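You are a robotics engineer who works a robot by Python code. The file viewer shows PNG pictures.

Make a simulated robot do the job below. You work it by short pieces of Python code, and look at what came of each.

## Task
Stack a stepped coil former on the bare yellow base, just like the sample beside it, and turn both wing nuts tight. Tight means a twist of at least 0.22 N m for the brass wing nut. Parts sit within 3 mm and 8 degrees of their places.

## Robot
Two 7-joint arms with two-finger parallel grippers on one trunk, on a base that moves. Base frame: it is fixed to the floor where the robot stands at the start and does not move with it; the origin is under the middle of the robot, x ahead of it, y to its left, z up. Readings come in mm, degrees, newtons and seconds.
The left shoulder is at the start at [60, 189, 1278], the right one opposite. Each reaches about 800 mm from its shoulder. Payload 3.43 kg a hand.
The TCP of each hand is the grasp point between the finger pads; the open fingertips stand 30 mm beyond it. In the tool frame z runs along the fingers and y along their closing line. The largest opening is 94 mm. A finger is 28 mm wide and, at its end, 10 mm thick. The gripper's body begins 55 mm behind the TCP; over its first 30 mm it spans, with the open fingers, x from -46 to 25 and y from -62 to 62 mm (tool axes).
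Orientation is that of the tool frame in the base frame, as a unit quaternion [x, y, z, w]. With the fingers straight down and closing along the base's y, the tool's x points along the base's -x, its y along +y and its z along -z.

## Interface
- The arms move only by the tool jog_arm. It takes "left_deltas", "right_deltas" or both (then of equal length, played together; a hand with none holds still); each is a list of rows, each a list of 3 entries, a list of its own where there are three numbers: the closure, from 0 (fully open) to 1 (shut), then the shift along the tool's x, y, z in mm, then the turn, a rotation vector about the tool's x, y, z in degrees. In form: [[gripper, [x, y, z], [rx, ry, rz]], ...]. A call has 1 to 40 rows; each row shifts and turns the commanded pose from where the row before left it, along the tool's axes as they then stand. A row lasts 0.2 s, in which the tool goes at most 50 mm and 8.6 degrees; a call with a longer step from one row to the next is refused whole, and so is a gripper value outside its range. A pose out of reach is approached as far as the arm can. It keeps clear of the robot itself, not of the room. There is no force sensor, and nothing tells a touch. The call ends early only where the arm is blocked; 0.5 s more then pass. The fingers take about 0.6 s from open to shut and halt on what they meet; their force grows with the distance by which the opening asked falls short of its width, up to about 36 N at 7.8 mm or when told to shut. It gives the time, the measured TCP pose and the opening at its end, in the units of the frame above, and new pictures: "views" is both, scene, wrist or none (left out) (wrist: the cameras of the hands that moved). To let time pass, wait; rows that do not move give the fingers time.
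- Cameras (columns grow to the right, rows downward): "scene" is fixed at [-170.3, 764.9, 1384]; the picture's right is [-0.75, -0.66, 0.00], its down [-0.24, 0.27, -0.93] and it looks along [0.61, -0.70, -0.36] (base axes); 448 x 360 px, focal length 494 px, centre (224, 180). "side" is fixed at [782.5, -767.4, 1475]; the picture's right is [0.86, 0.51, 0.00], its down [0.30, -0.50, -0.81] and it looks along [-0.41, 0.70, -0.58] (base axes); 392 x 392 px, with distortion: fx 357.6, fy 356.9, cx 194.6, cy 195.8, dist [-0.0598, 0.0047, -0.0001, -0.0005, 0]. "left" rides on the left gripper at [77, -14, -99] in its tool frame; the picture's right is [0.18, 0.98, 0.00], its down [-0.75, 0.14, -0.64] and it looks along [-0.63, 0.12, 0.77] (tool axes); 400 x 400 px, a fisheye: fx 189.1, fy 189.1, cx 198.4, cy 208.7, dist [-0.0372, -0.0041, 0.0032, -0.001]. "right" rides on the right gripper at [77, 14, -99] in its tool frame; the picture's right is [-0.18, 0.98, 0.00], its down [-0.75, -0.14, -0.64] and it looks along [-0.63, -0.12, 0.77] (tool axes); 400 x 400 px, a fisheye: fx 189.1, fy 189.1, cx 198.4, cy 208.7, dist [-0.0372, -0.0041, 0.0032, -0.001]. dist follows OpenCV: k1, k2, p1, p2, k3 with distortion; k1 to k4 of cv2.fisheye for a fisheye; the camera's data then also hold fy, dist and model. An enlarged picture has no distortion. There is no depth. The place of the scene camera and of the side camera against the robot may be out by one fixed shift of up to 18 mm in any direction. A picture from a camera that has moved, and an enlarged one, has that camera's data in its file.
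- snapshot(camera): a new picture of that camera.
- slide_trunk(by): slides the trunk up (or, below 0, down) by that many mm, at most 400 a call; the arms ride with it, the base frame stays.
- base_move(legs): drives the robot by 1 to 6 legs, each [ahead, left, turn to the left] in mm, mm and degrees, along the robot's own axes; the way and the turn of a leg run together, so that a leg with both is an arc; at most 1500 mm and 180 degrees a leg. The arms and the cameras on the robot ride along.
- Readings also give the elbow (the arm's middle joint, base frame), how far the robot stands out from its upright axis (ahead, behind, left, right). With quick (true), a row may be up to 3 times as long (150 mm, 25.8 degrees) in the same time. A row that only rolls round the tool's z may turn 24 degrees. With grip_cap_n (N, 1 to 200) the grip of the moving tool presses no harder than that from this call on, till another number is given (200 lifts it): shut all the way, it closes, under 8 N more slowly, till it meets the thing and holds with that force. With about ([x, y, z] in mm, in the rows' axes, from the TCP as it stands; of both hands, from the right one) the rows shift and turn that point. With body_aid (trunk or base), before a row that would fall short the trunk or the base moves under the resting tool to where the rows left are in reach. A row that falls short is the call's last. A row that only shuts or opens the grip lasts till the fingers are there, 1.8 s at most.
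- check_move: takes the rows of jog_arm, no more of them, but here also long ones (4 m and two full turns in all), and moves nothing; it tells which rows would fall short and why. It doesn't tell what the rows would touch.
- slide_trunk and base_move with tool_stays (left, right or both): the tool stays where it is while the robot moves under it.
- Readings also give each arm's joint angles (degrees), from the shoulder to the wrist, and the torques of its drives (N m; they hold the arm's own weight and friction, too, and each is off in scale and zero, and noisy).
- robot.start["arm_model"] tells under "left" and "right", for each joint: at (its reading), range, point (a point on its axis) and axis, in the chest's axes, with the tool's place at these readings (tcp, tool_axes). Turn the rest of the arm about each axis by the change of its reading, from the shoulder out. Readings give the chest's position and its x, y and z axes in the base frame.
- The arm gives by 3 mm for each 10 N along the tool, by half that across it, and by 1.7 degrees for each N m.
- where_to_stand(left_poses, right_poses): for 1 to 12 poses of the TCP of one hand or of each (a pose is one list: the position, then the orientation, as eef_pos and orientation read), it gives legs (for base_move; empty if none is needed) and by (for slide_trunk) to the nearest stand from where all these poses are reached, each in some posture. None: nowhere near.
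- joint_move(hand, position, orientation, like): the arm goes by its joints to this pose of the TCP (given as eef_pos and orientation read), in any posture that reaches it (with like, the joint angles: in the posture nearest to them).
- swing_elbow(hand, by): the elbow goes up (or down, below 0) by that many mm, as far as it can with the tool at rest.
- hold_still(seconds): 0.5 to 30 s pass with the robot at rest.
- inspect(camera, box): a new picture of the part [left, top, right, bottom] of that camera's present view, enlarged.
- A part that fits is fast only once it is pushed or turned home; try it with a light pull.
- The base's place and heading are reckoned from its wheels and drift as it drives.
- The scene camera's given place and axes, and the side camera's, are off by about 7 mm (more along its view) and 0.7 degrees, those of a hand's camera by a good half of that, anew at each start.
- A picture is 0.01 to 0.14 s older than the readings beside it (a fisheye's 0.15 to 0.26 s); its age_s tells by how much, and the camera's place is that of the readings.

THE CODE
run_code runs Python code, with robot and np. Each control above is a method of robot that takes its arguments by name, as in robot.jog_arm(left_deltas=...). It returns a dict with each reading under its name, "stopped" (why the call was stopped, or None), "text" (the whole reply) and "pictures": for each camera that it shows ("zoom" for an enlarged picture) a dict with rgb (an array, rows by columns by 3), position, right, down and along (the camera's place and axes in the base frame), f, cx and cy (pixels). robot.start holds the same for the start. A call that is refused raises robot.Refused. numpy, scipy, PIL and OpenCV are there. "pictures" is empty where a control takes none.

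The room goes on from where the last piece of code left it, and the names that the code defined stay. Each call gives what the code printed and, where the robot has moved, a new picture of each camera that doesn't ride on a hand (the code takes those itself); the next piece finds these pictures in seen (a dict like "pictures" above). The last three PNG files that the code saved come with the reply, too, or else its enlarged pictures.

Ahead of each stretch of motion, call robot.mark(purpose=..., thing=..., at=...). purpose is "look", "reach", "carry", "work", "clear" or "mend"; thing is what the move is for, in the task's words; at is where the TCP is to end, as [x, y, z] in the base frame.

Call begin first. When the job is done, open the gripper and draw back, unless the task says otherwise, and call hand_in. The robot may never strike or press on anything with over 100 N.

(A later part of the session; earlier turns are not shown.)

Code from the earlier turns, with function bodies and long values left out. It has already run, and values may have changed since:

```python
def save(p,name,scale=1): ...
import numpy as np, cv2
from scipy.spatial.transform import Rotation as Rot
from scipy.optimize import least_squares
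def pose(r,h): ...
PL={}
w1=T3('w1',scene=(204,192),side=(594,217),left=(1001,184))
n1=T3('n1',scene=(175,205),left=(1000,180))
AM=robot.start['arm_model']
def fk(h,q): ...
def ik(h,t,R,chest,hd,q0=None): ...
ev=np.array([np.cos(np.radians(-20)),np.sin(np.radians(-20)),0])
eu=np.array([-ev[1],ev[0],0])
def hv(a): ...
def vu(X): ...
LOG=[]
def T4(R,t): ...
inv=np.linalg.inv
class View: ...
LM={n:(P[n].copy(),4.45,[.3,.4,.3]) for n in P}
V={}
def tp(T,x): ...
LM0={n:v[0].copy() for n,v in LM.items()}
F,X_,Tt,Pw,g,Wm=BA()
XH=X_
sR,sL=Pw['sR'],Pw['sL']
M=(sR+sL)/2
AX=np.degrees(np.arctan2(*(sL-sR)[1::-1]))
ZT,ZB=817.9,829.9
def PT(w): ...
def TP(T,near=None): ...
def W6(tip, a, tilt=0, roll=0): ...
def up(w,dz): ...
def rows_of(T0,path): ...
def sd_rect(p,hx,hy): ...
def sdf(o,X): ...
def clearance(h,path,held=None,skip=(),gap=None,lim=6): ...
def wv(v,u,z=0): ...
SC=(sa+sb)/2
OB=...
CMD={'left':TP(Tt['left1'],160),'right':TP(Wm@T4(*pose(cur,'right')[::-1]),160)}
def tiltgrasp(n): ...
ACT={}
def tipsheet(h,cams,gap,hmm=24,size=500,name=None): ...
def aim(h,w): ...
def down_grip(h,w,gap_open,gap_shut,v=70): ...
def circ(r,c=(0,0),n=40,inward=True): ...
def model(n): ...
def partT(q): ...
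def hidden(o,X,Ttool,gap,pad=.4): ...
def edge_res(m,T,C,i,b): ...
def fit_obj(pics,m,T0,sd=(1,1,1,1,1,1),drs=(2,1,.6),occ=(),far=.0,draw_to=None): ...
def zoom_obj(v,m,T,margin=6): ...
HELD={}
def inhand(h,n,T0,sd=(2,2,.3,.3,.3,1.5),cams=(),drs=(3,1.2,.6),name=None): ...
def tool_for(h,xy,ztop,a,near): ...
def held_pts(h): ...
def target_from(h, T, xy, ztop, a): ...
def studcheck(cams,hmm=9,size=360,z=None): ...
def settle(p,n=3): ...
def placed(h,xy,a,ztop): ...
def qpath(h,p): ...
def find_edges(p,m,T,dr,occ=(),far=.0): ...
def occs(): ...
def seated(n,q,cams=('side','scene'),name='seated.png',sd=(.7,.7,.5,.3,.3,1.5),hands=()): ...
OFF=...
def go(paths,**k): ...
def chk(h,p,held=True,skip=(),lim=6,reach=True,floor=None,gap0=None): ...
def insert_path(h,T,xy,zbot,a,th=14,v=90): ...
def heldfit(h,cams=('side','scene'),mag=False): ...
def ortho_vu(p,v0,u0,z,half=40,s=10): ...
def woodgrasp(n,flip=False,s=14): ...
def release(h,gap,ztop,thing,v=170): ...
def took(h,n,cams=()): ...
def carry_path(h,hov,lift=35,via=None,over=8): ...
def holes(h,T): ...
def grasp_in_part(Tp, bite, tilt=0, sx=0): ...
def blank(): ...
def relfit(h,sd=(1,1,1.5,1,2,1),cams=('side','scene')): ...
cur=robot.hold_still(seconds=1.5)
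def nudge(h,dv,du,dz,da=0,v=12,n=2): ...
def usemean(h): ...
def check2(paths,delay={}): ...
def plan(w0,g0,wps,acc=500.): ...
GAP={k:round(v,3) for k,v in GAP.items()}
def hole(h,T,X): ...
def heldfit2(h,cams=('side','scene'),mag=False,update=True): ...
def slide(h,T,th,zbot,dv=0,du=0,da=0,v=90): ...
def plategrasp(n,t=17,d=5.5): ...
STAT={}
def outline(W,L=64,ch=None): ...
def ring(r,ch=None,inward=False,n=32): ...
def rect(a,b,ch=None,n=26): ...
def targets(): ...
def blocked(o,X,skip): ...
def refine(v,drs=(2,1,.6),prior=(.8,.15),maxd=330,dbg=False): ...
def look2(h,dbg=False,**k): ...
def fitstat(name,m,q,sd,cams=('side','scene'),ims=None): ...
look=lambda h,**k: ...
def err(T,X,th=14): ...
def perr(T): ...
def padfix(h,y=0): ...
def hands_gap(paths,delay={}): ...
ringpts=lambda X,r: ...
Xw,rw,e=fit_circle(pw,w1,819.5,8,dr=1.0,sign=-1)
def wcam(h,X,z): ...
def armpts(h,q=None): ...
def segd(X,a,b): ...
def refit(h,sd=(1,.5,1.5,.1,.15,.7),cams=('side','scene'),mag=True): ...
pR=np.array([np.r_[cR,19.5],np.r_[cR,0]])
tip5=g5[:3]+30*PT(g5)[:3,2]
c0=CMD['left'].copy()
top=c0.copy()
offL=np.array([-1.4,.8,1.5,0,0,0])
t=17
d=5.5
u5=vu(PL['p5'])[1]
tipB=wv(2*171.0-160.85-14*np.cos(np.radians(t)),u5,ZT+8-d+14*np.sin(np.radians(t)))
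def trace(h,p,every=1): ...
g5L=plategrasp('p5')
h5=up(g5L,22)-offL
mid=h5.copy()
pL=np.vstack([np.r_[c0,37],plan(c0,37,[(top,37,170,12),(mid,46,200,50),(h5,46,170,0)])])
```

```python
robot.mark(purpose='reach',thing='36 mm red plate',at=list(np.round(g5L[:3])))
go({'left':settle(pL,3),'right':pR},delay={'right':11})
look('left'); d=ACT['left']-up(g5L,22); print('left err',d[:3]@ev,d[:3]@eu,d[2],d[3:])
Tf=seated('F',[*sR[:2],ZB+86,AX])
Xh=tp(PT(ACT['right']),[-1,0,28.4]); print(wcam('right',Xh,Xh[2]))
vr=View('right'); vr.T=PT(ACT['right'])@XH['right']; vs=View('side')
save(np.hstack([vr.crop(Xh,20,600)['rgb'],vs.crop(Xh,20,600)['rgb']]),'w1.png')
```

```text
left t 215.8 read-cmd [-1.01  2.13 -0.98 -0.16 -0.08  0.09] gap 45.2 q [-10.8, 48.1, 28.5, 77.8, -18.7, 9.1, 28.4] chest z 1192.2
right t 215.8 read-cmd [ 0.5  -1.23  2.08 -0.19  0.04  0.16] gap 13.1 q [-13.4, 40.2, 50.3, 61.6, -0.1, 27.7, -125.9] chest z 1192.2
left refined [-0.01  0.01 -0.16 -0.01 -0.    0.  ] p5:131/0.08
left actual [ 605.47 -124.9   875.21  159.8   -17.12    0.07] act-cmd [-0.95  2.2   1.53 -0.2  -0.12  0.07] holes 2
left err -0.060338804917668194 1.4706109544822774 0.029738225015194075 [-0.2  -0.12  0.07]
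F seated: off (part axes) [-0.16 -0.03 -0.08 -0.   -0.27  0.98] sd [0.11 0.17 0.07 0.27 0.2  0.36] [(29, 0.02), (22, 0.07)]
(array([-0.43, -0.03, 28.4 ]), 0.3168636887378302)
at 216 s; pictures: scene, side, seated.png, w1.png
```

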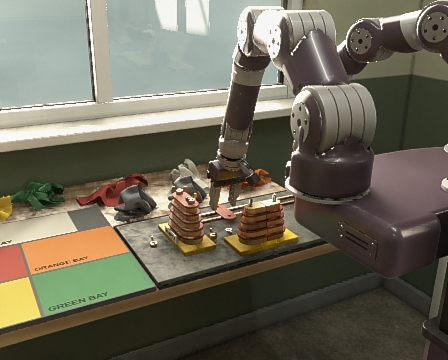

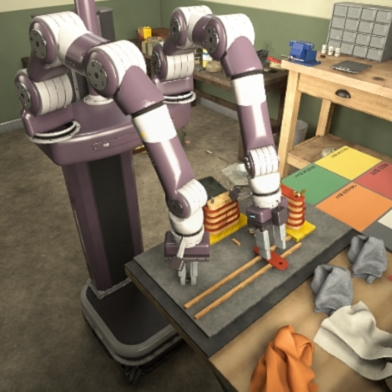

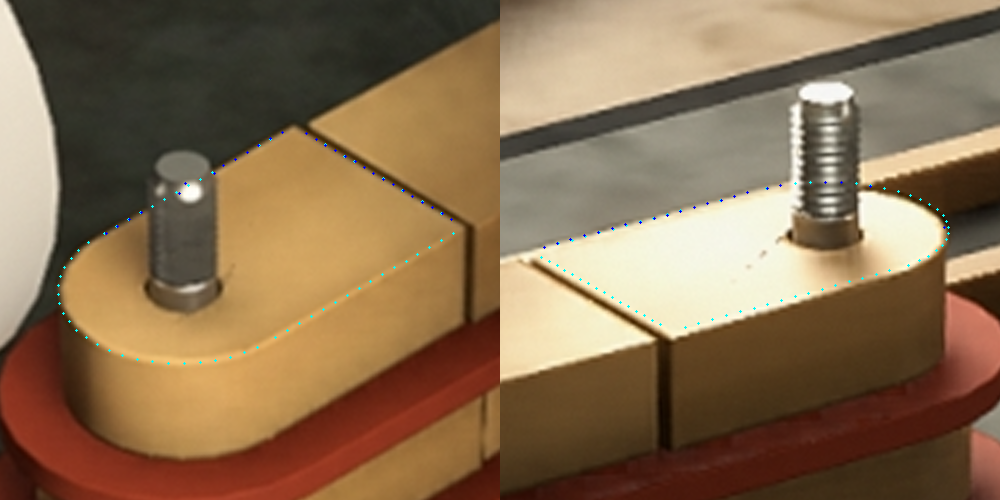

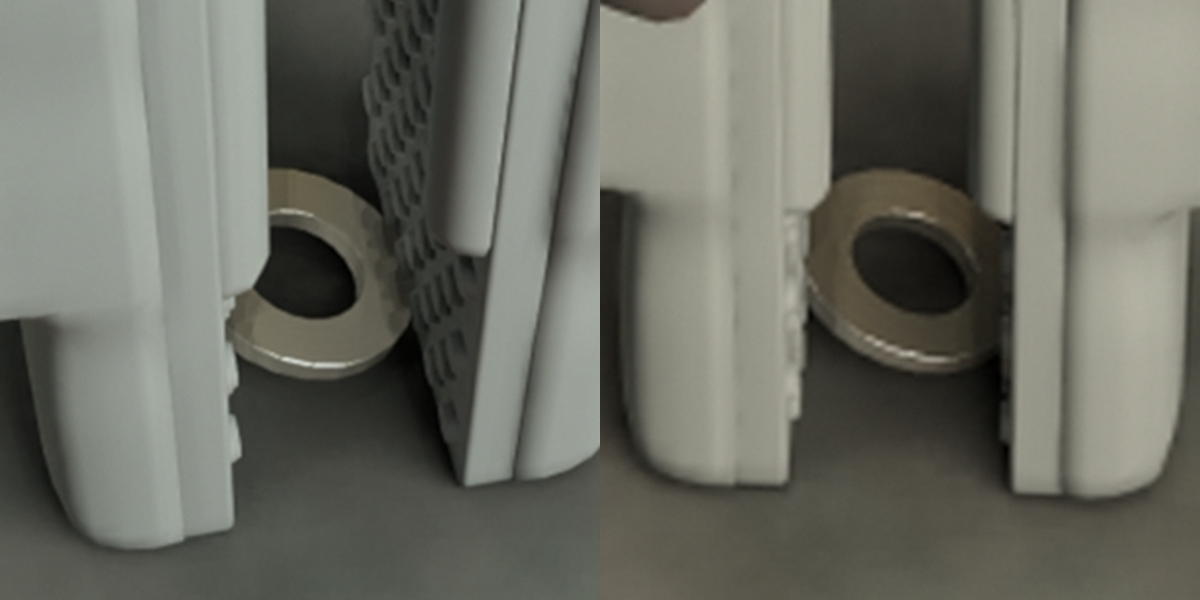

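```python
g=g5L.copy(); g[3:]=ACT['left'][3:]; g[2]-=.2
pL=down_grip('left',g,45,0,55); chk('left',pL[:-1],held=False,lim=4)
cR=CMD['right'].copy(); pR=np.array([np.r_[cR,21.5],np.r_[up(cR,.8),21.5]])
robot.mark(purpose='reach',thing='36 mm red plate (left hand); right hand frees the tilted washer',at=list(np.round(g5L[:3])))
go({'left':settle(pL,2),'right':pR})
took('left','p5',cams=('side',))
Xh=tp(PT(ACT['right']),[-1,0,28.4]); print(wcam('right',Xh,Xh[2]))
vr=View('right'); vr.T=PT(ACT['right'])@XH['right']; vs=View('side')
save(np.hstack([vr.crop(Xh,20,600)['rgb'],vs.crop(Xh,20,600)['rgb']]),'w1.png')
```

```text
left 4 rows; near: {'railA': (2.9, 4.0), 'tray': (2.3, 4.0), 'railB': (1.3, 4.0)}
STOPPED stopped in row 2 (right hand): the arm was blocked; the commanded pose is now the measured one
left t 216.6 read-cmd [ 1.53  3.64 19.85 -0.16 -0.08  0.09] gap 45.2 q [-10.8, 48.2, 28.7, 77.6, -18.9, 9.0, 28.5] chest z 1192.0
right t 216.6 read-cmd [ 0.7  -1.03  1.38 -0.19 -0.2  -0.12] gap 24.3 q [-13.4, 40.2, 50.2, 61.5, 0.0, 28.1, -126.0] chest z 1192.0
left refined [0. 0. 0. 0. 0. 0.] 
left actual [ 606.6  -126.09  872.41  159.84  -17.02    0.15] act-cmd [ 0.63  2.41 20.96 -0.16 -0.02  0.15] holes 0
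p5 at [ 610.13 -128.93  830.01   -0.03   -0.03  -18.94] shift [ 0.22 -0.73  0.07 -0.02 -0.03  1.06] [(89, 0.11), (58, 0.08)]
  in tool [ 8.31 -1.34 41.81] gap 45.2
(array([-0.79,  1.16, 28.4 ]), 0.04121109231600739)
at 217 s; pictures: scene, side, fit_left.png, w1.png
```

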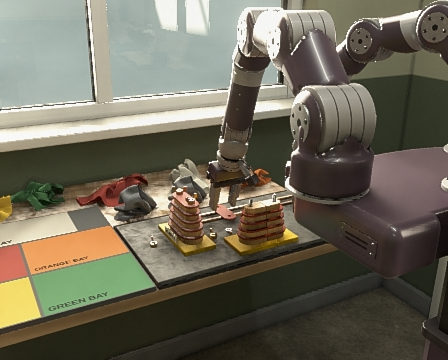

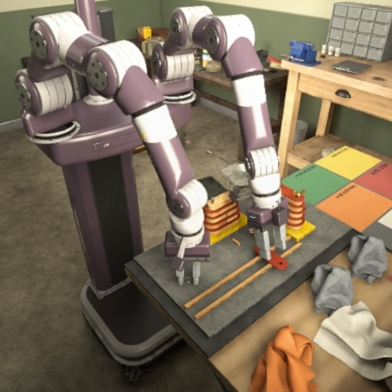

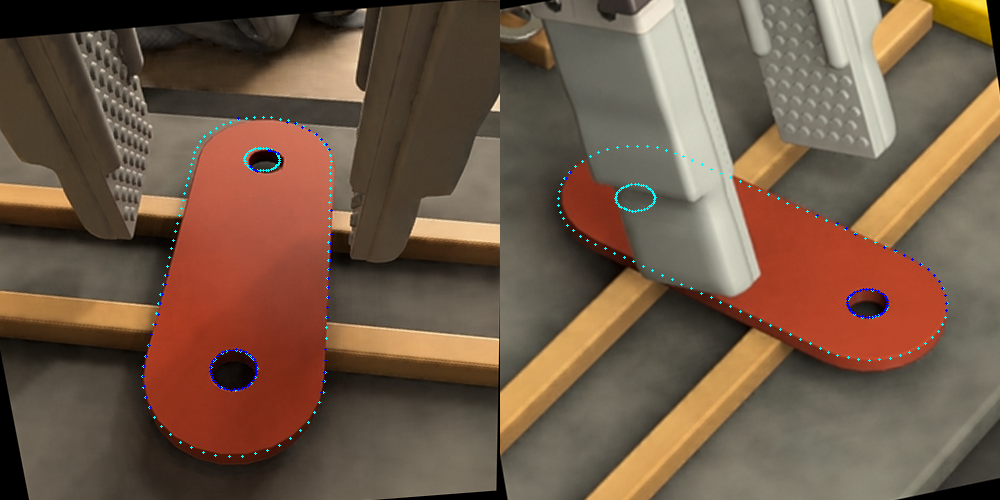

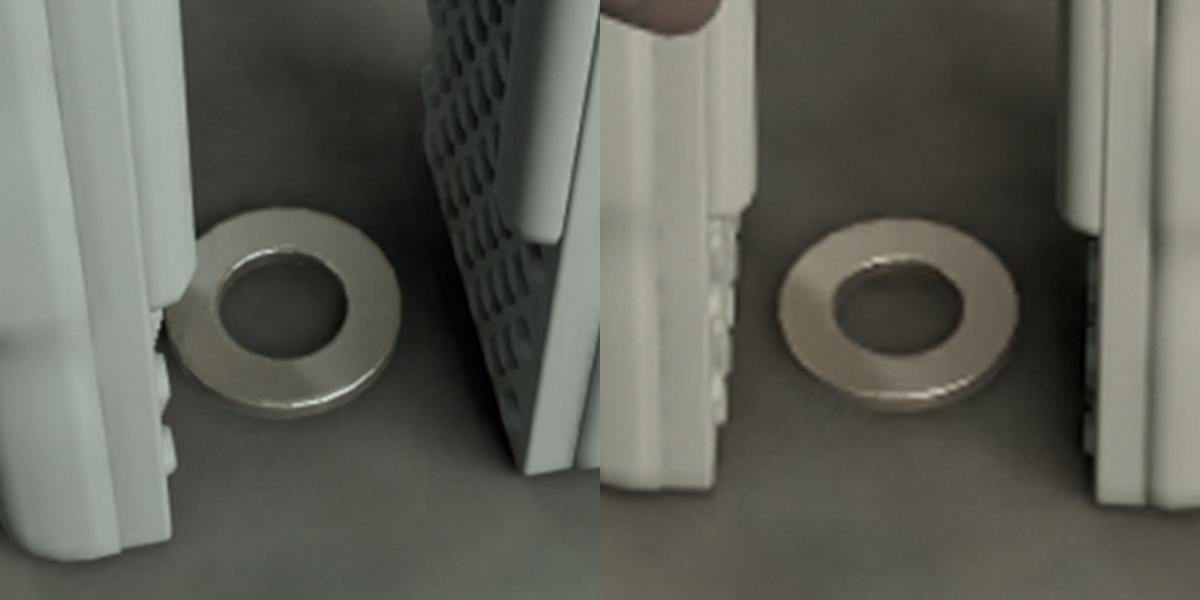

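```python
print(cur['text']); print(LOG[-2]['right_joint torques'],LOG[-2]['right_eef_pos'])
HELD.pop('left'); m5=model('p5'); q=PL['p5']; print(m5['ch'], np.linalg.norm(m5['X'][m5['K']==1][:3,:2]-[32,0],axis=1),np.linalg.norm(m5['X'][m5['K']==1][:3,:2]+[32,0],axis=1))
print(LM0['p5a'],LM0['p5b'],q[:3]+32*hv(q[3]))
print(pL[:3],CMD,OFF)
```

```text
time_s: 216.6
left_eef_pos: [607.1, -126.9, 871.3]
left_orientation: [0.175, 0.973, -0.027, 0.146]
left_finger_gap: 45.2
left_joint angles: [-10.8, 48.2, 28.7, 77.6, -18.9, 9.0, 28.5]
left_joint torques: [-0.56, -14.84, -9.48, -3.14, 0.06, -0.26, 0.03]
left_elbow: [420.0, -31.9, 1299.1]
right_eef_pos: [468.9, -288.8, 848.6]
right_orientation: [0.864, -0.503, -0.002, 0.0]
right_finger_gap: 24.3
right_joint angles: [-13.4, 40.2, 50.2, 61.5, 0.0, 28.1, -126.0]
right_joint torques: [0.62, -14.52, -8.62, -3.38, 0.04, 0.01, 0.07]
right_elbow: [309.1, -273.3, 1279.8]
left joints allow a turn about the tool's z of: [220.0, -150.0]
right joints allow a turn about the tool's z of: [290.0, -40.0]
trunk travel left (down, up): [-764.0, 226.0]
robot x, y, heading: [56.7, -44.4, -19.8]
stands out: [570.0, 258.0, 265.0, 268.0]
chest position: [62.1, -44.2, 1192.0]
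chest axes: [[0.9402, -0.3405, -0.0024], [0.3405, 0.9402, 0.0], [0.0022, -0.0008, 1.0]]
stopped in row 2 (right hand): the arm was blocked; the commanded pose is now the measured one
[0.03, -10.64, -6.01, -1.62, 0.13, 0.25, 0.06] [468.7, -289.0, 848.5]
[1, -0.6, 0] [4.56 4.56 4.56] [68.56 68.51 68.35]
[ 579.92 -115.93  830.23] [ 639.93 -137.72  830.23] [ 640.24 -139.12  829.94]
[[ 606.11 -128.08  867.26  160.    -17.      0.     45.3 ]
 [ 605.97 -128.5   858.06  160.    -17.      0.     45.  ]
 [ 605.97 -128.5   851.45  160.    -17.      0.     45.  ]] {'left': array([ 605.97, -128.5 ,  851.45,  160.  ,  -17.  ,    0.  ]), 'right': array([ 469.23, -286.27,  847.22,  300.  ,    0.  ,    0.  ])} {'left': array([ 0.63,  2.41, 20.96, -0.16, -0.02,  0.15]), 'right': array([-0.27, -0.62,  0.74,  0.04,  0.09, -0.16])}
at 217 s; pictures: none, as the robot has not moved
```

```python
LM['p5a']=(q[:3]-32*hv(q[3]),4.56,[1,-.6,0]); LM['p5b']=(q[:3]+32*hv(q[3]),4.56,[1,-.6,0]); OB['p5']=('stad',q[:2].copy(),q[3],(36.,64.),825.9,829.9)
def resync(hs=('left','right'),keep_rot=False):
    for hh in hs:
        E=TP(Wm@T4(*pose(cur,hh)[::-1]),CMD[hh][3]); CMD[hh]=E.copy() if not keep_rot else np.r_[E[:3],CMD[hh][3:]]; OFF[hh]=np.zeros(6); ACT[hh]=CMD[hh].copy()
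resync(keep_rot=True); GAP['left']=45; GAP['right']=21.5
look('left'); look('right')
d=ACT['left']-g5L; print('left err',d[:3]@ev,d[:3]@eu,d[2],d[3:])
g=g5L.copy(); g[3:]=ACT['left'][3:]; c=aim('left',g); c[2]+=1
pL=plan(CMD['left'],45,[(up(c,10),45,50,5),(c,45,30,0)]); chk('left',pL,held=False,lim=4)
robot.mark(purpose='reach',thing='36 mm red plate',at=list(np.round(g5L[:3])))
go({'left':settle(pL,3)}); look('left'); d=ACT['left']-g5L; print('left err',d[:3]@ev,d[:3]@eu,d[2],d[3:])
```

```text
left refined [-0.03 -0.04 -0.16 -0.02  0.01 -0.01] p5:131/0.09
left actual [ 606.01 -124.64  873.56  159.85  -17.09    0.11] act-cmd [-1.5   0.23  2.26 -0.15 -0.09  0.11] holes 2
right refined [ 0.03  0.01 -0.11  0.02  0.    0.01] p5:68/0.10
right actual [ 470.11 -288.49  849.27  299.79   -0.17   -0.04] act-cmd [ 0.19 -1.2   0.67 -0.21 -0.17 -0.04] holes 2
left err 0.3622223649141807 1.8996171365800465 20.37494111746355 [-0.15 -0.09  0.11]
left 3 rows; near: {'railA': (3.0, 3.0), 'railB': (2.2, 3.0), 'tray': (3.4, 3.0)}
left t 217.9 read-cmd [ 1.3  -0.04  0.87 -0.16 -0.08  0.09] gap 45.2 q [-11.1, 51.0, 30.3, 74.1, -21.5, 8.3, 31.4] chest z 1192.2
left refined [-0.01 -0.04 -0.09 -0.02 -0.   -0.  ] p5:131/0.09
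left actual [ 605.51 -126.65  853.71  159.86  -17.06    0.  ] act-cmd [-1.01 -0.13  1.78 -0.14 -0.06  0.  ] holes 2
left err 0.578064138515091 -0.16544563985805774 0.5239090915301858 [-0.14 -0.06  0.  ]
at 218 s; pictures: scene, side, 1946_zoom.png, 1947_zoom.png, 1948_zoom.png
```

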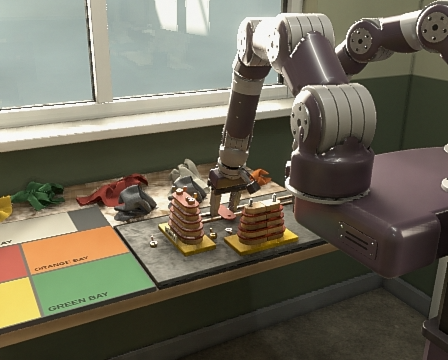

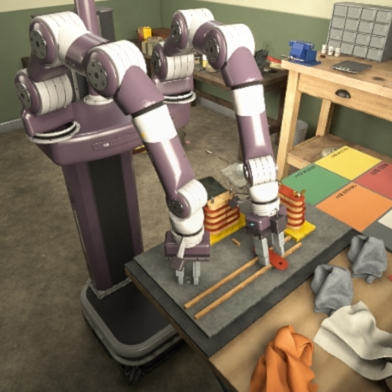

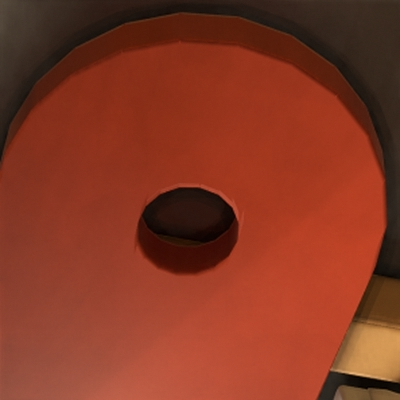

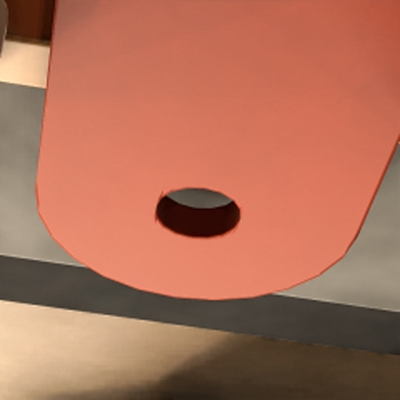

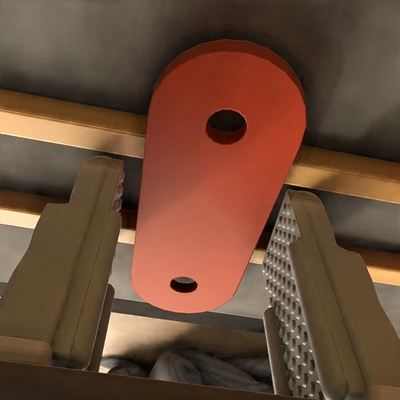

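```python
h='left'; c=CMD[h].copy(); go({h:np.array([np.r_[c,0],np.r_[c,0]])})
for k in ('p5a','p5b'): LM.pop(k)
OB.pop('p5'); v=View(h); v.T=PT(ACT[h])@XH[h]; V[h]=v
T=inhand(h,'p5',partT(PL['p5']),sd=(2,2,.05,.1,.1,1.5),cams=('side',)); HELD[h]=('p5',inv(PT(ACT[h]))@T); print(HELD[h][1][:3,3])
w=tool_for(h,M,932.76+4+8,AX+180,70); print(w)
tgt=w-np.array([-1.2,1,1.5,0,0,0]); tgt[4:]=[-17,0]
c0=CMD[h].copy(); a=c0.copy(); a[2]=tgt[2]+10; a[3]=145; b=up(tgt,8)
pL=plan(c0,0,[(up(c0,14),0,60,6),(a,0,180,40),(b,0,200,8),(tgt,0,60,0)])
trace(h,pL,3); chk(h,pL,lim=10); print(hands_gap({h:pL}))
```

```text
left t 218.7 read-cmd [ 1.4  -0.14  0.87 -0.18 -0.06 -0.03] gap 34.7 q [-11.1, 50.8, 30.6, 73.9, -21.9, 8.4, 31.9] chest z 1192.2
p5 at [ 610.08 -128.48  829.95   -0.05   -0.06  -20.06] shift [ 0.02 -0.32  0.   -0.04 -0.07 -0.06] [(135, 0.08), (70, 0.05)]
[ 2.26 -0.14 24.16]
[448.06 -74.16 968.52  69.81 -16.99  -0.04]
0 [860. 160. -17.] [-11.  50.  30.  75. -21.   9.  31.]
3 [927. 152. -17.] [-10.  42.  25.  84.  -2.  13.   4.]
6 [977. 134. -17.] [ -8.  30.  29.  88.  17.  17. -34.]
9 [976. 111. -17.] [ -6.  18.  43.  89.  34.  21. -74.]
12 [975.  88. -17.] [  -5.    9.   52.   91.   38.   26. -101.]
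15 [974.  70. -17.] [  -5.    5.   56.   93.   36.   30. -117.]
16 [967.  70. -17.] [  -5.    5.   57.   92.   37.   29. -118.]
left 17 rows; near: {'tray': (3.0, 0.0), 'railA': (3.5, 0.0), 'railB': (1.7, 0.0), 'held-tray': (8.0, 0.0), 'held-railA': (0.0, 0.0), 'held-railB': (0.1, 0.0), 'held-sR': (8.3, 17.0), 'held-sL': (8.2, 17.0)}
[97, 95, 95, 97, 101, 105, 106, 101, 95, 97, 104, 106, 110, 116, 120, 125, 129, 129]
at 219 s; pictures: scene, side, fit_left.png
```

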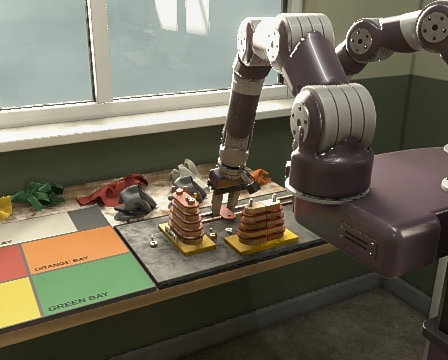

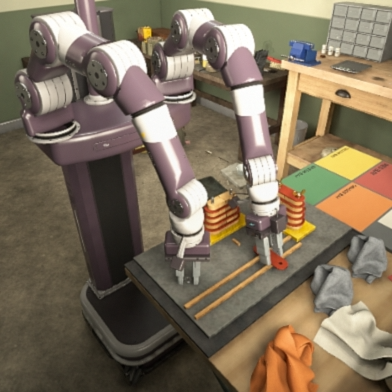

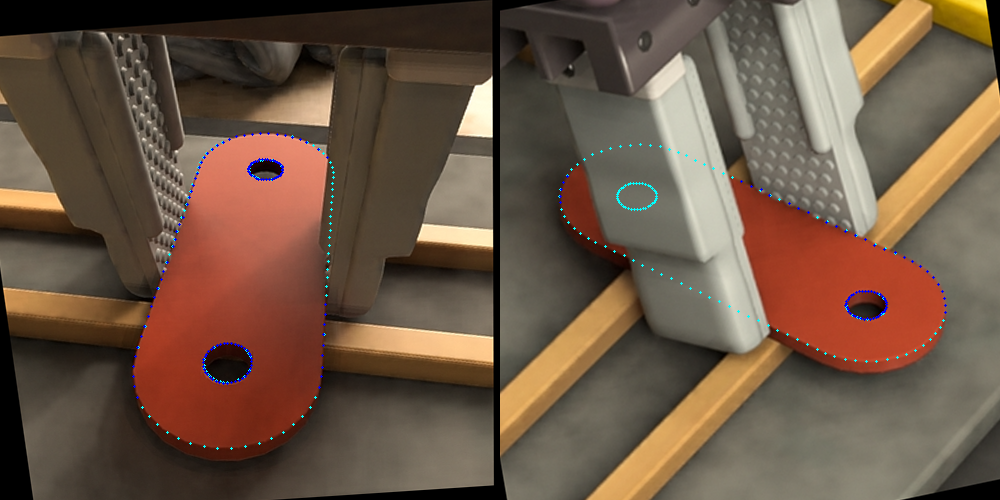

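```python
robot.mark(purpose='carry',thing='36 mm red plate',at=list(np.round(tgt[:3])))
go({h:settle(pL,3)}); look(h); T=heldfit2(h); print(perr(T)); holes(h,T)
```

```text
left t 222.8 read-cmd [ 0.05  0.29  2.68 -0.2  -0.17 -0.15] gap 34.7 q [-4.9, 7.1, 52.8, 95.9, 38.7, 28.1, -121.0] chest z 1192.1
left refined [ 0.37 -0.59  0.28  0.04 -0.07  0.1 ] base:42/0.14
left actual [449.16 -75.09 969.7   69.51 -17.18  -0.14] act-cmd [-0.1   0.08  2.67 -0.29 -0.18 -0.14] holes 0
p5 in-hand shift [-0.49  0.2   0.22 -0.04  0.02 -0.01] [(131, 0.06), (22, 0.14), (84, 0.04)] gap 34.7
[[ 1.42 -0.09  9.51]
 [ 1.72 -0.09  9.32]]
  hole-stud v,u,z [ 1.42 -0.09  9.51]
  hole-stud v,u,z [ 1.72 -0.09  9.32]
at 223 s; pictures: scene, side, fit.png
```

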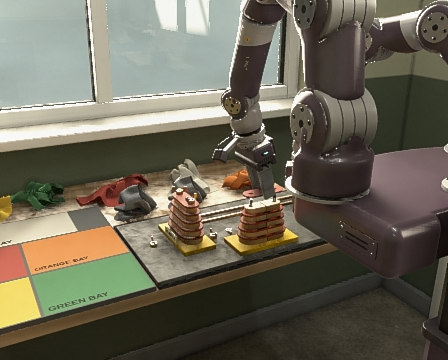

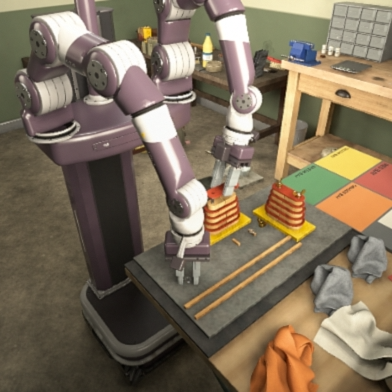

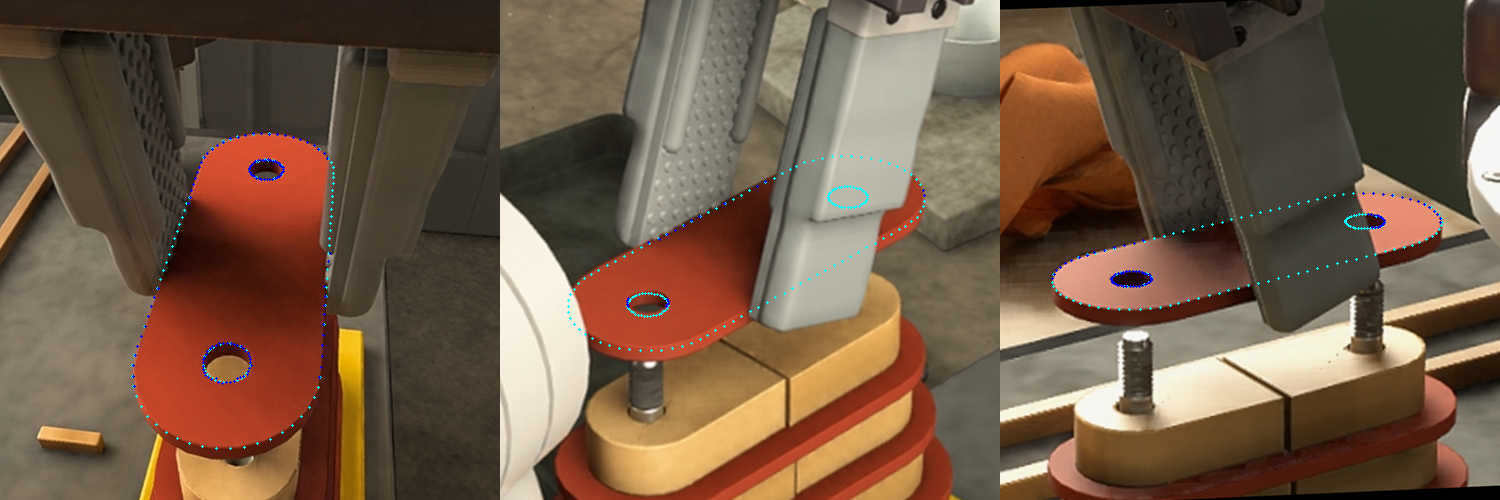

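```python
nudge(h,-1.3,0,-7.3,n=3); look(h); T=heldfit2(h); print(perr(T))
```

```text
left t 224.3 read-cmd [-0.83  0.44  0.78 -0.2  -0.17 -0.15] gap 34.7 q [-4.9, 7.6, 54.3, 95.3, 40.3, 27.1, -122.6] chest z 1192.1
left refined [ 0.15 -0.02  0.04 -0.   -0.06  0.06] base:40/0.25
left actual [446.6  -74.85 961.24  69.52 -17.19  -0.16] act-cmd [-1.44 -0.13  1.51 -0.29 -0.19 -0.16] holes 0
p5 in-hand shift [-1.21  0.02  0.55 -0.11 -0.14 -0.02] [(126, 0.15), (52, 0.09), (75, 0.08)] gap 34.7
[[-1.23 -0.04  1.47]
 [-0.94 -0.04  1.09]]
at 224 s; pictures: scene, side, fit.png
```

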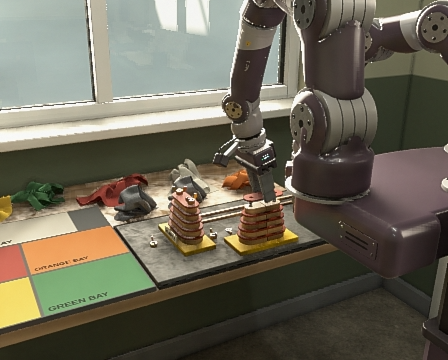

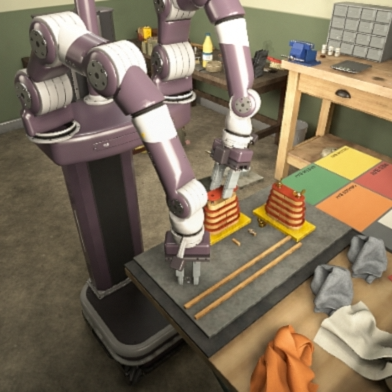

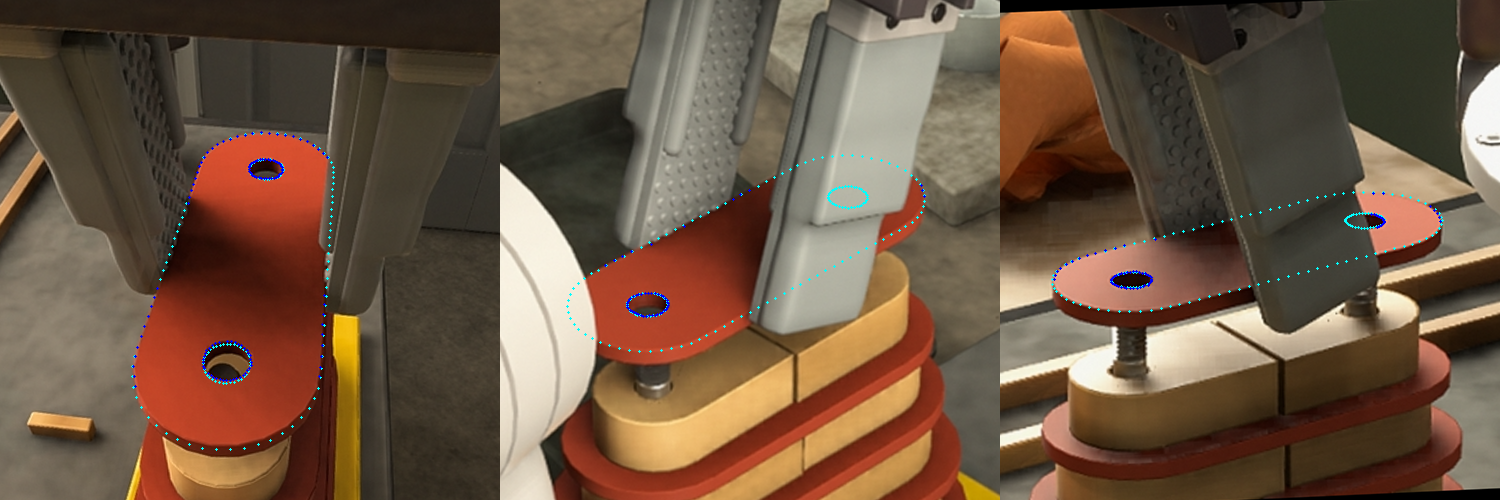

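```python
c=CMD[h].copy(); c[:3]+=.8*ev; 
go({h:settle(plan(CMD[h],0,[(up(c,-.3),0,5,.2),(up(c,-4.5),0,10,0)]),3)}); look(h); T=heldfit2(h,update=False); print(perr(T))
```

```text
left t 225.8 read-cmd [-0.78  0.81  1.18 -0.2  -0.17 -0.15] gap 34.7 q [-4.8, 8.3, 54.8, 94.5, 40.7, 26.8, -123.3] chest z 1192.1
left refined [ 0.35 -0.23  0.22  0.01 -0.03  0.07] base:37/0.14
left actual [448.41 -73.84 956.7   69.55 -17.18  -0.21] act-cmd [-0.38  1.15  1.47 -0.25 -0.18 -0.21] holes 0
p5 in-hand shift [-0.55  0.05  0.39 -0.01  0.13 -0.01] [(125, 0.07), (46, 0.26), (52, 0.23)] gap 34.7
[[ 0.21  0.89 -3.39]
 [ 0.45  0.89 -3.46]]
at 226 s; pictures: scene, side, fit.png
```

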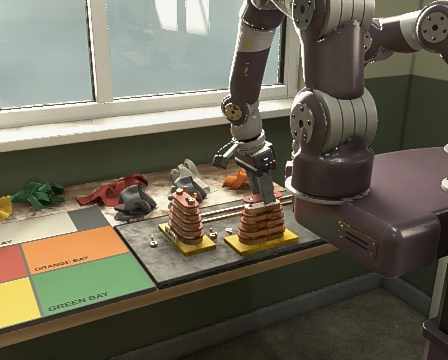

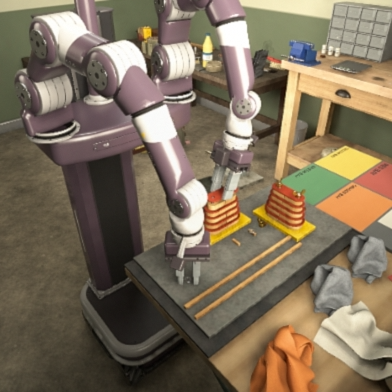

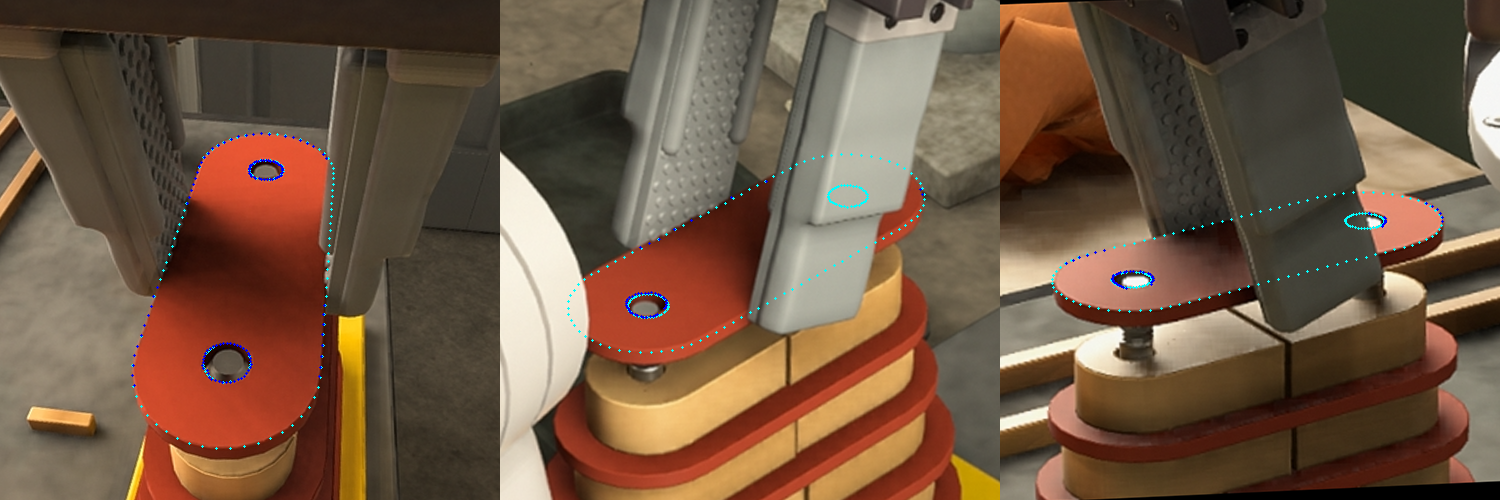

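```python
c=CMD[h].copy(); c[:3]+=-.5*eu-.1*ev; z0=tp(T,[0,0,-4])[2]
go({h:settle(plan(CMD[h],0,[(up(c,-3),0,16,1),(up(c,ZB+86-.4-z0),0,22,0)]),2)}); look(h); T=heldfit2(h,update=False); print(perr(T),tp(T,[0,0,-4])[2]-ZB-86)
```

```text
left t 227.1 read-cmd [-1.71  1.04  2.01 -0.2  -0.17 -0.15] gap 34.7 q [-5.1, 9.5, 56.9, 92.6, 42.9, 25.6, -125.4] chest z 1192.1
left refined [ 0.5  -0.64  0.44  0.03  0.05  0.09] base:34/0.20 sR:11/0.04
left actual [446.95 -75.42 943.52  69.55 -17.14  -0.27] act-cmd [-1.57  0.01  2.13 -0.25 -0.14 -0.27] holes 0
p5 in-hand shift [-0.79  0.06  0.3  -0.05 -0.03  0.07] [(94, 0.11), (43, 0.11), (60, 0.05)] gap 34.7
[[ -0.53  -0.85 -16.58]
 [ -0.39  -0.85 -16.79]] 0.17213452371709081
at 227 s; pictures: scene, side, fit.png
```

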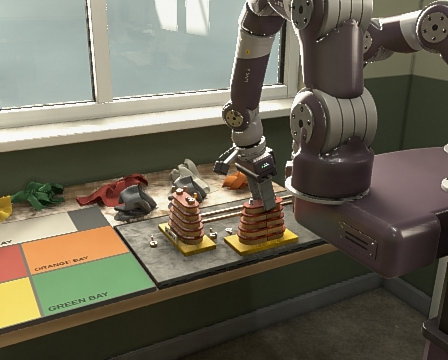

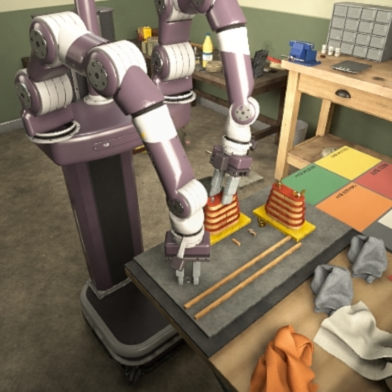

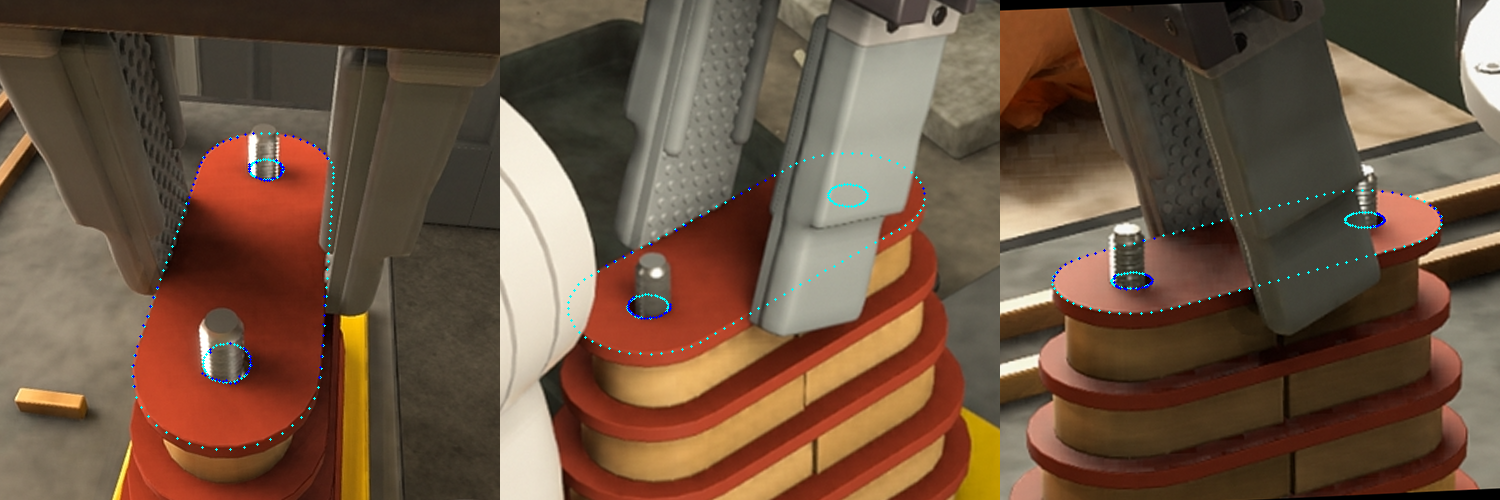

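```python
placed('left',M,AX,ZB+90)
c0=CMD['left'].copy(); top=c0.copy(); top[2]=985; top[3]+=3
hn=W6(np.r_[n1[:2],ZT+19+16],153)-np.array([-1,1.5,1.5,0,0,0]); mid=hn.copy(); mid[2]=985; mid[3]=135; mid[4]=-3
pL=np.vstack([np.r_[c0,45],plan(c0,45,[(top,45,170,14),(mid,30,200,30),(hn,26,170,0)])])
trace('left',pL,4); chk('left',pL,held=False,lim=14); print(hands_gap({'left':pL}))
robot.mark(purpose='reach',thing='brass wing nut',at=list(np.round(hn[:3])))
go({'left':settle(pL,3)})
T5=seated('p5',[*M[:2],ZB+90,AX])
```

```text
0 [941.  70. -17.] [  -5.   11.   56.   92.   42.   25. -125.]
4 [985.  80. -15.] [  -2.    7.   49.   98.   35.   27. -110.]
8 [985. 110.  -9.] [ 11.  17.  39.  94.  17.  27. -77.]
12 [974. 136.  -3.] [ 19.  30.  32.  81.   3.  35. -46.]
16 [881. 153.   0.] [ 18.  44.  33.  73.  -0.  29. -26.]
left 17 rows; near: {'H': (13.9, 0.0), 'p4': (8.9, 0.0), 'E': (8.1, 0.0), 'F': (8.1, 1.0), 'p5': (4.0, 0.0)}
[129, 129, 129, 126, 132, 144, 166, 185, 206, 228, 248, 272, 292, 305, 309, 310, 311, 312]
left t 231.7 read-cmd [-1.1  -0.47  0.1  -0.19  0.06  0.25] gap 26.3 q [18.6, 44.1, 32.6, 74.5, 0.4, 28.8, -26.5] chest z 1191.0
p5 seated: off (part axes) [-0.54  0.58 -0.8  -0.06  0.09  0.02] sd [0.11 0.12 0.04 0.26 0.09 0.13] [(38, 0.04), (43, 0.05)]
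at 232 s; pictures: scene, side, seated.png
```

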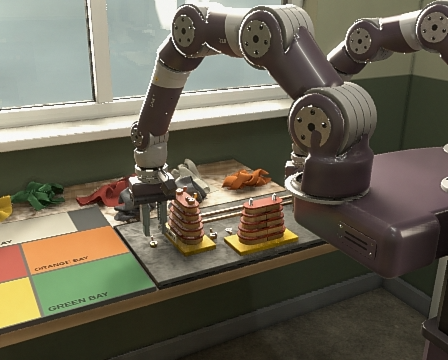

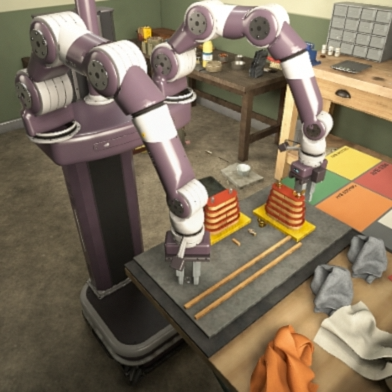

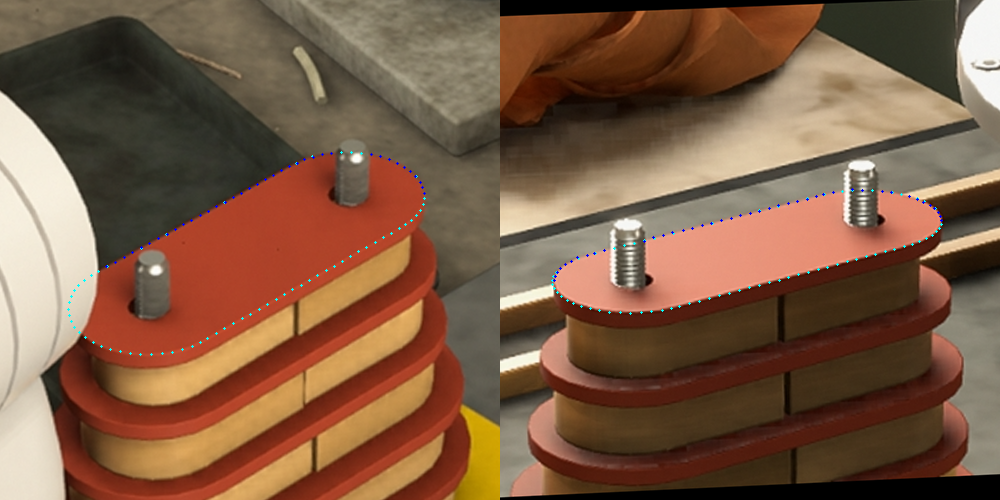

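```python
STAT['top']=(outline(36,64,ch=[1,-.6,0]),None)
def fitstat2(m,T0,sd,cams=('side','scene'),name='stat.png',far=.02,drs=(1.6,.9,.6)):
    ims=[]; pics=[zoom_obj(View(c),m,T0) for c in cams]
    T,x,e,sg=fit_obj(pics,m,T0,sd,drs,occ=occs(),far=far,draw_to=ims); print(x,sg,e); save(np.hstack(ims),name); return T
STAT['top']=(STAT['top'][0],fitstat2(STAT['top'][0],partT([*T5[:2,3],ZB+89.6,AX]),(.7,.7,.5,.1,.1,1)))
m=outline(36,64,ch=[1,-.6,0]); STAT['stop']=(m,fitstat2(m,partT([*SC[:2],ZB+89.8,-20]),(1,1,.5,.1,.1,1),name='stat2.png'))
vr=View('right'); vr.T=PT(ACT['right'])@XH['right']; vs=View('side')
save(np.hstack([vr.crop(w1,20,600)['rgb'],vs.crop(w1,20,600)['rgb']]),'w1.png'); print(cur['right_joint torques'])
```

```text
[-0.1  -0.03 -0.37 -0.01  0.05  0.01] [0.09 0.07 0.04 0.1  0.07 0.13] [(38, 0.03), (41, 0.06)]
[0.39 0.02 1.11 0.01 0.05 0.24] [0.12 0.06 0.05 0.1  0.08 0.13] [(32, 0.06), (29, 0.03)]
[0.47, -14.72, -8.67, -3.5, 0.02, 0.02, 0.07]
at 232 s; pictures: stat.png, stat2.png, w1.png
```

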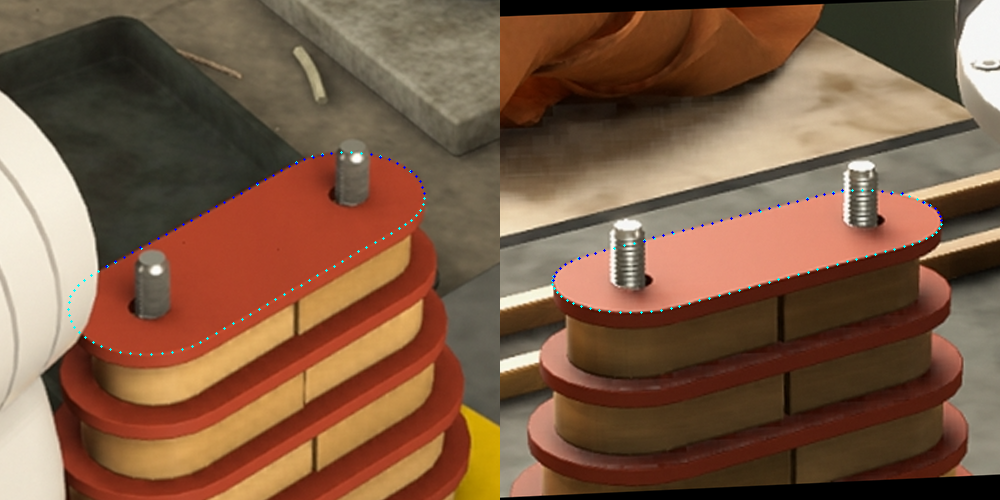

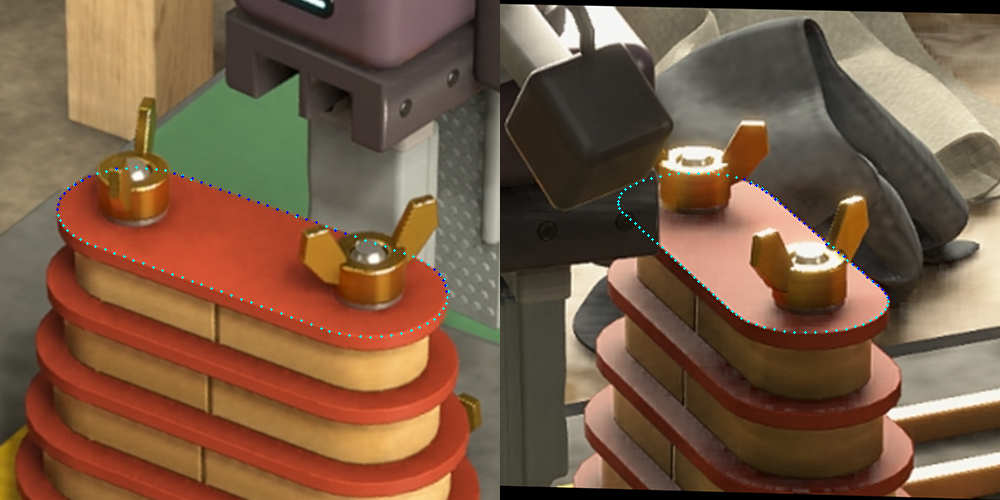

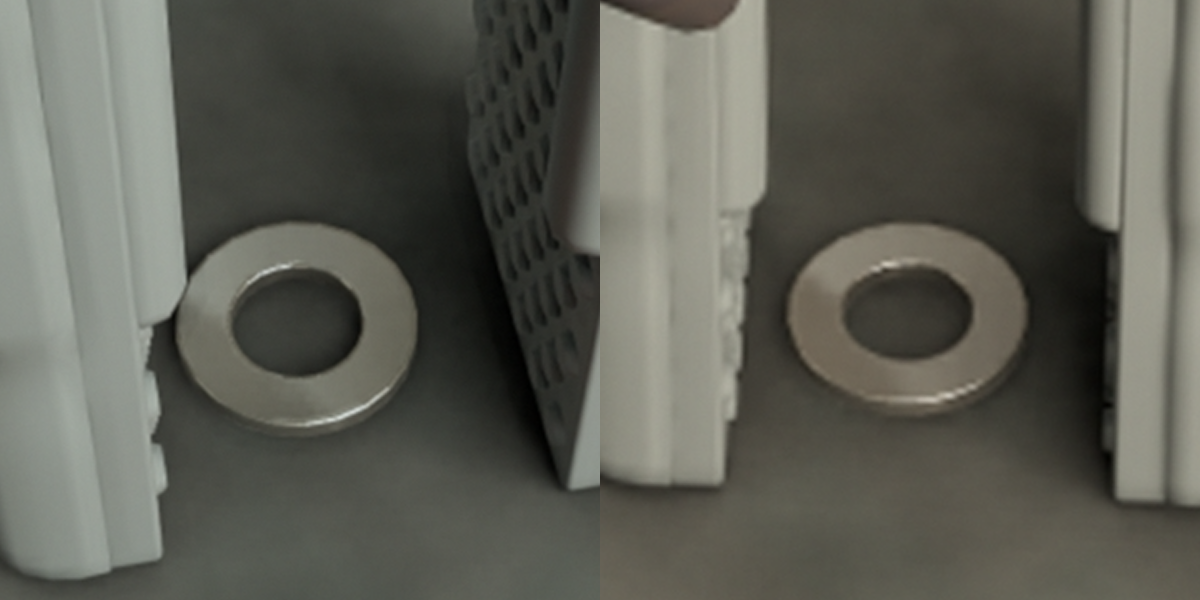

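```python
h='right'; c=up(CMD[h],-.15)
robot.mark(purpose='reach',thing='steel washer',at=list(np.round(c[:3])))
go({h:np.array([np.r_[c,21.5],np.r_[c,0],np.r_[c,0],np.r_[c,0]])},grip_cap_n=6)
print(cur['right_joint torques']); print(wcam('right',Xw,819.5))
vr=View('right'); vr.T=PT(ACT['right'])@XH['right']; vs=View('side')
save(np.hstack([vr.crop(w1,20,600)['rgb'],vs.crop(w1,20,600)['rgb']]),'w1.png')
```

```text
right t 233.3 read-cmd [ 1.5  -1.09  0.55 -0.19 -0.02  0.26] gap 14.4 q [-13.3, 40.2, 50.3, 61.6, 0.4, 27.7, -126.5] chest z 1191.0
[0.46, -12.72, -7.57, -2.58, 0.1, 0.29, 0.08]
(array([-1.07, -0.05, 28.4 ]), 0.04966797429031766)
at 233 s; pictures: scene, side, w1.png
```

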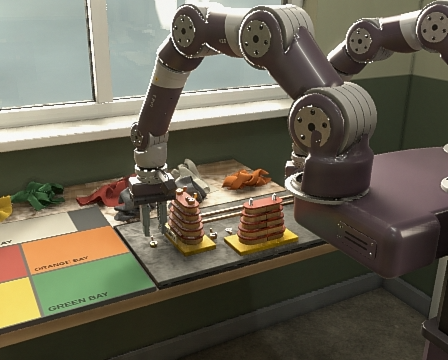

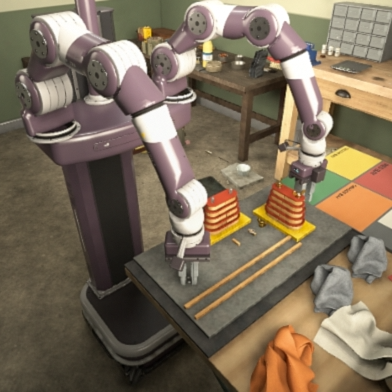

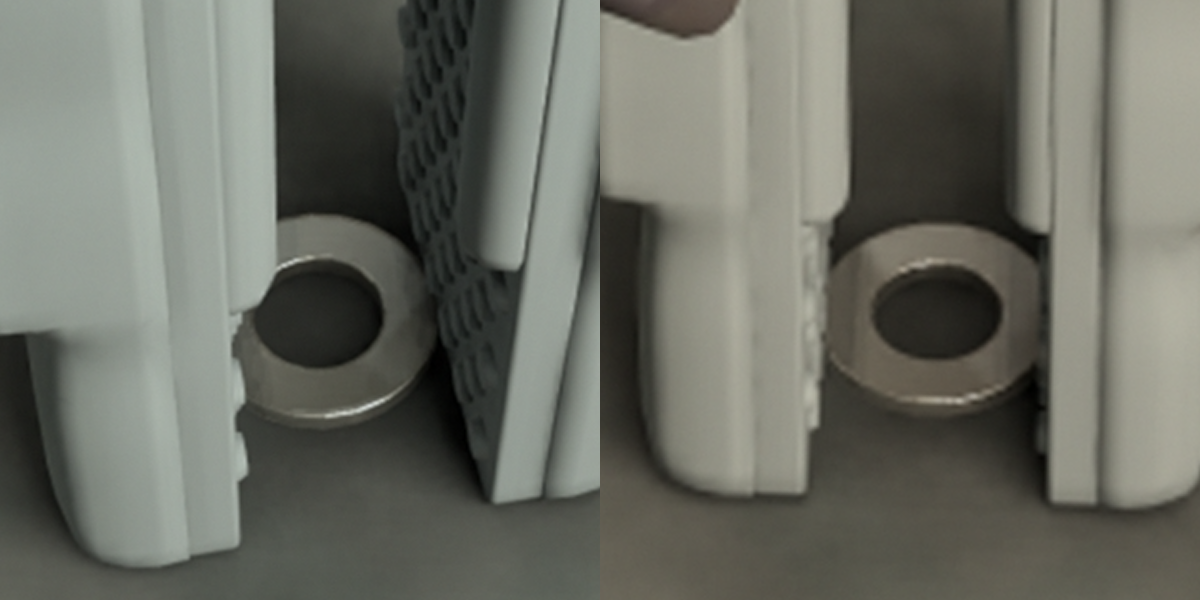

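```python
robot.mark(purpose='carry',thing='steel washer',at=list(np.round([sR[0],sR[1],sR[2]+37])))
c=CMD[h].copy(); go({h:settle(plan(c,0,[(up(c,3),0,15,1),(up(c,12),0,40,0)]),2)})
Xh=tp(PT(ACT['right']),[-1,0,28.4]); print(wcam('right',Xh,Xh[2]))
vr=View('right'); vr.T=PT(ACT['right'])@XH['right']; vs=View('side')
save(np.hstack([vr.crop(Xh,20,600)['rgb'],vs.crop(Xh,20,600)['rgb']]),'w1.png')
```

```text
right t 234.4 read-cmd [ 0.7   0.6  -0.95 -0.29 -0.12  0.2 ] gap 14.4 q [-13.2, 38.0, 50.2, 63.0, 0.6, 28.5, -126.7] chest z 1191.0
(array([-1.01,  0.03, 28.4 ]), 0.09199195514286718)
at 234 s; pictures: scene, side, w1.png
```

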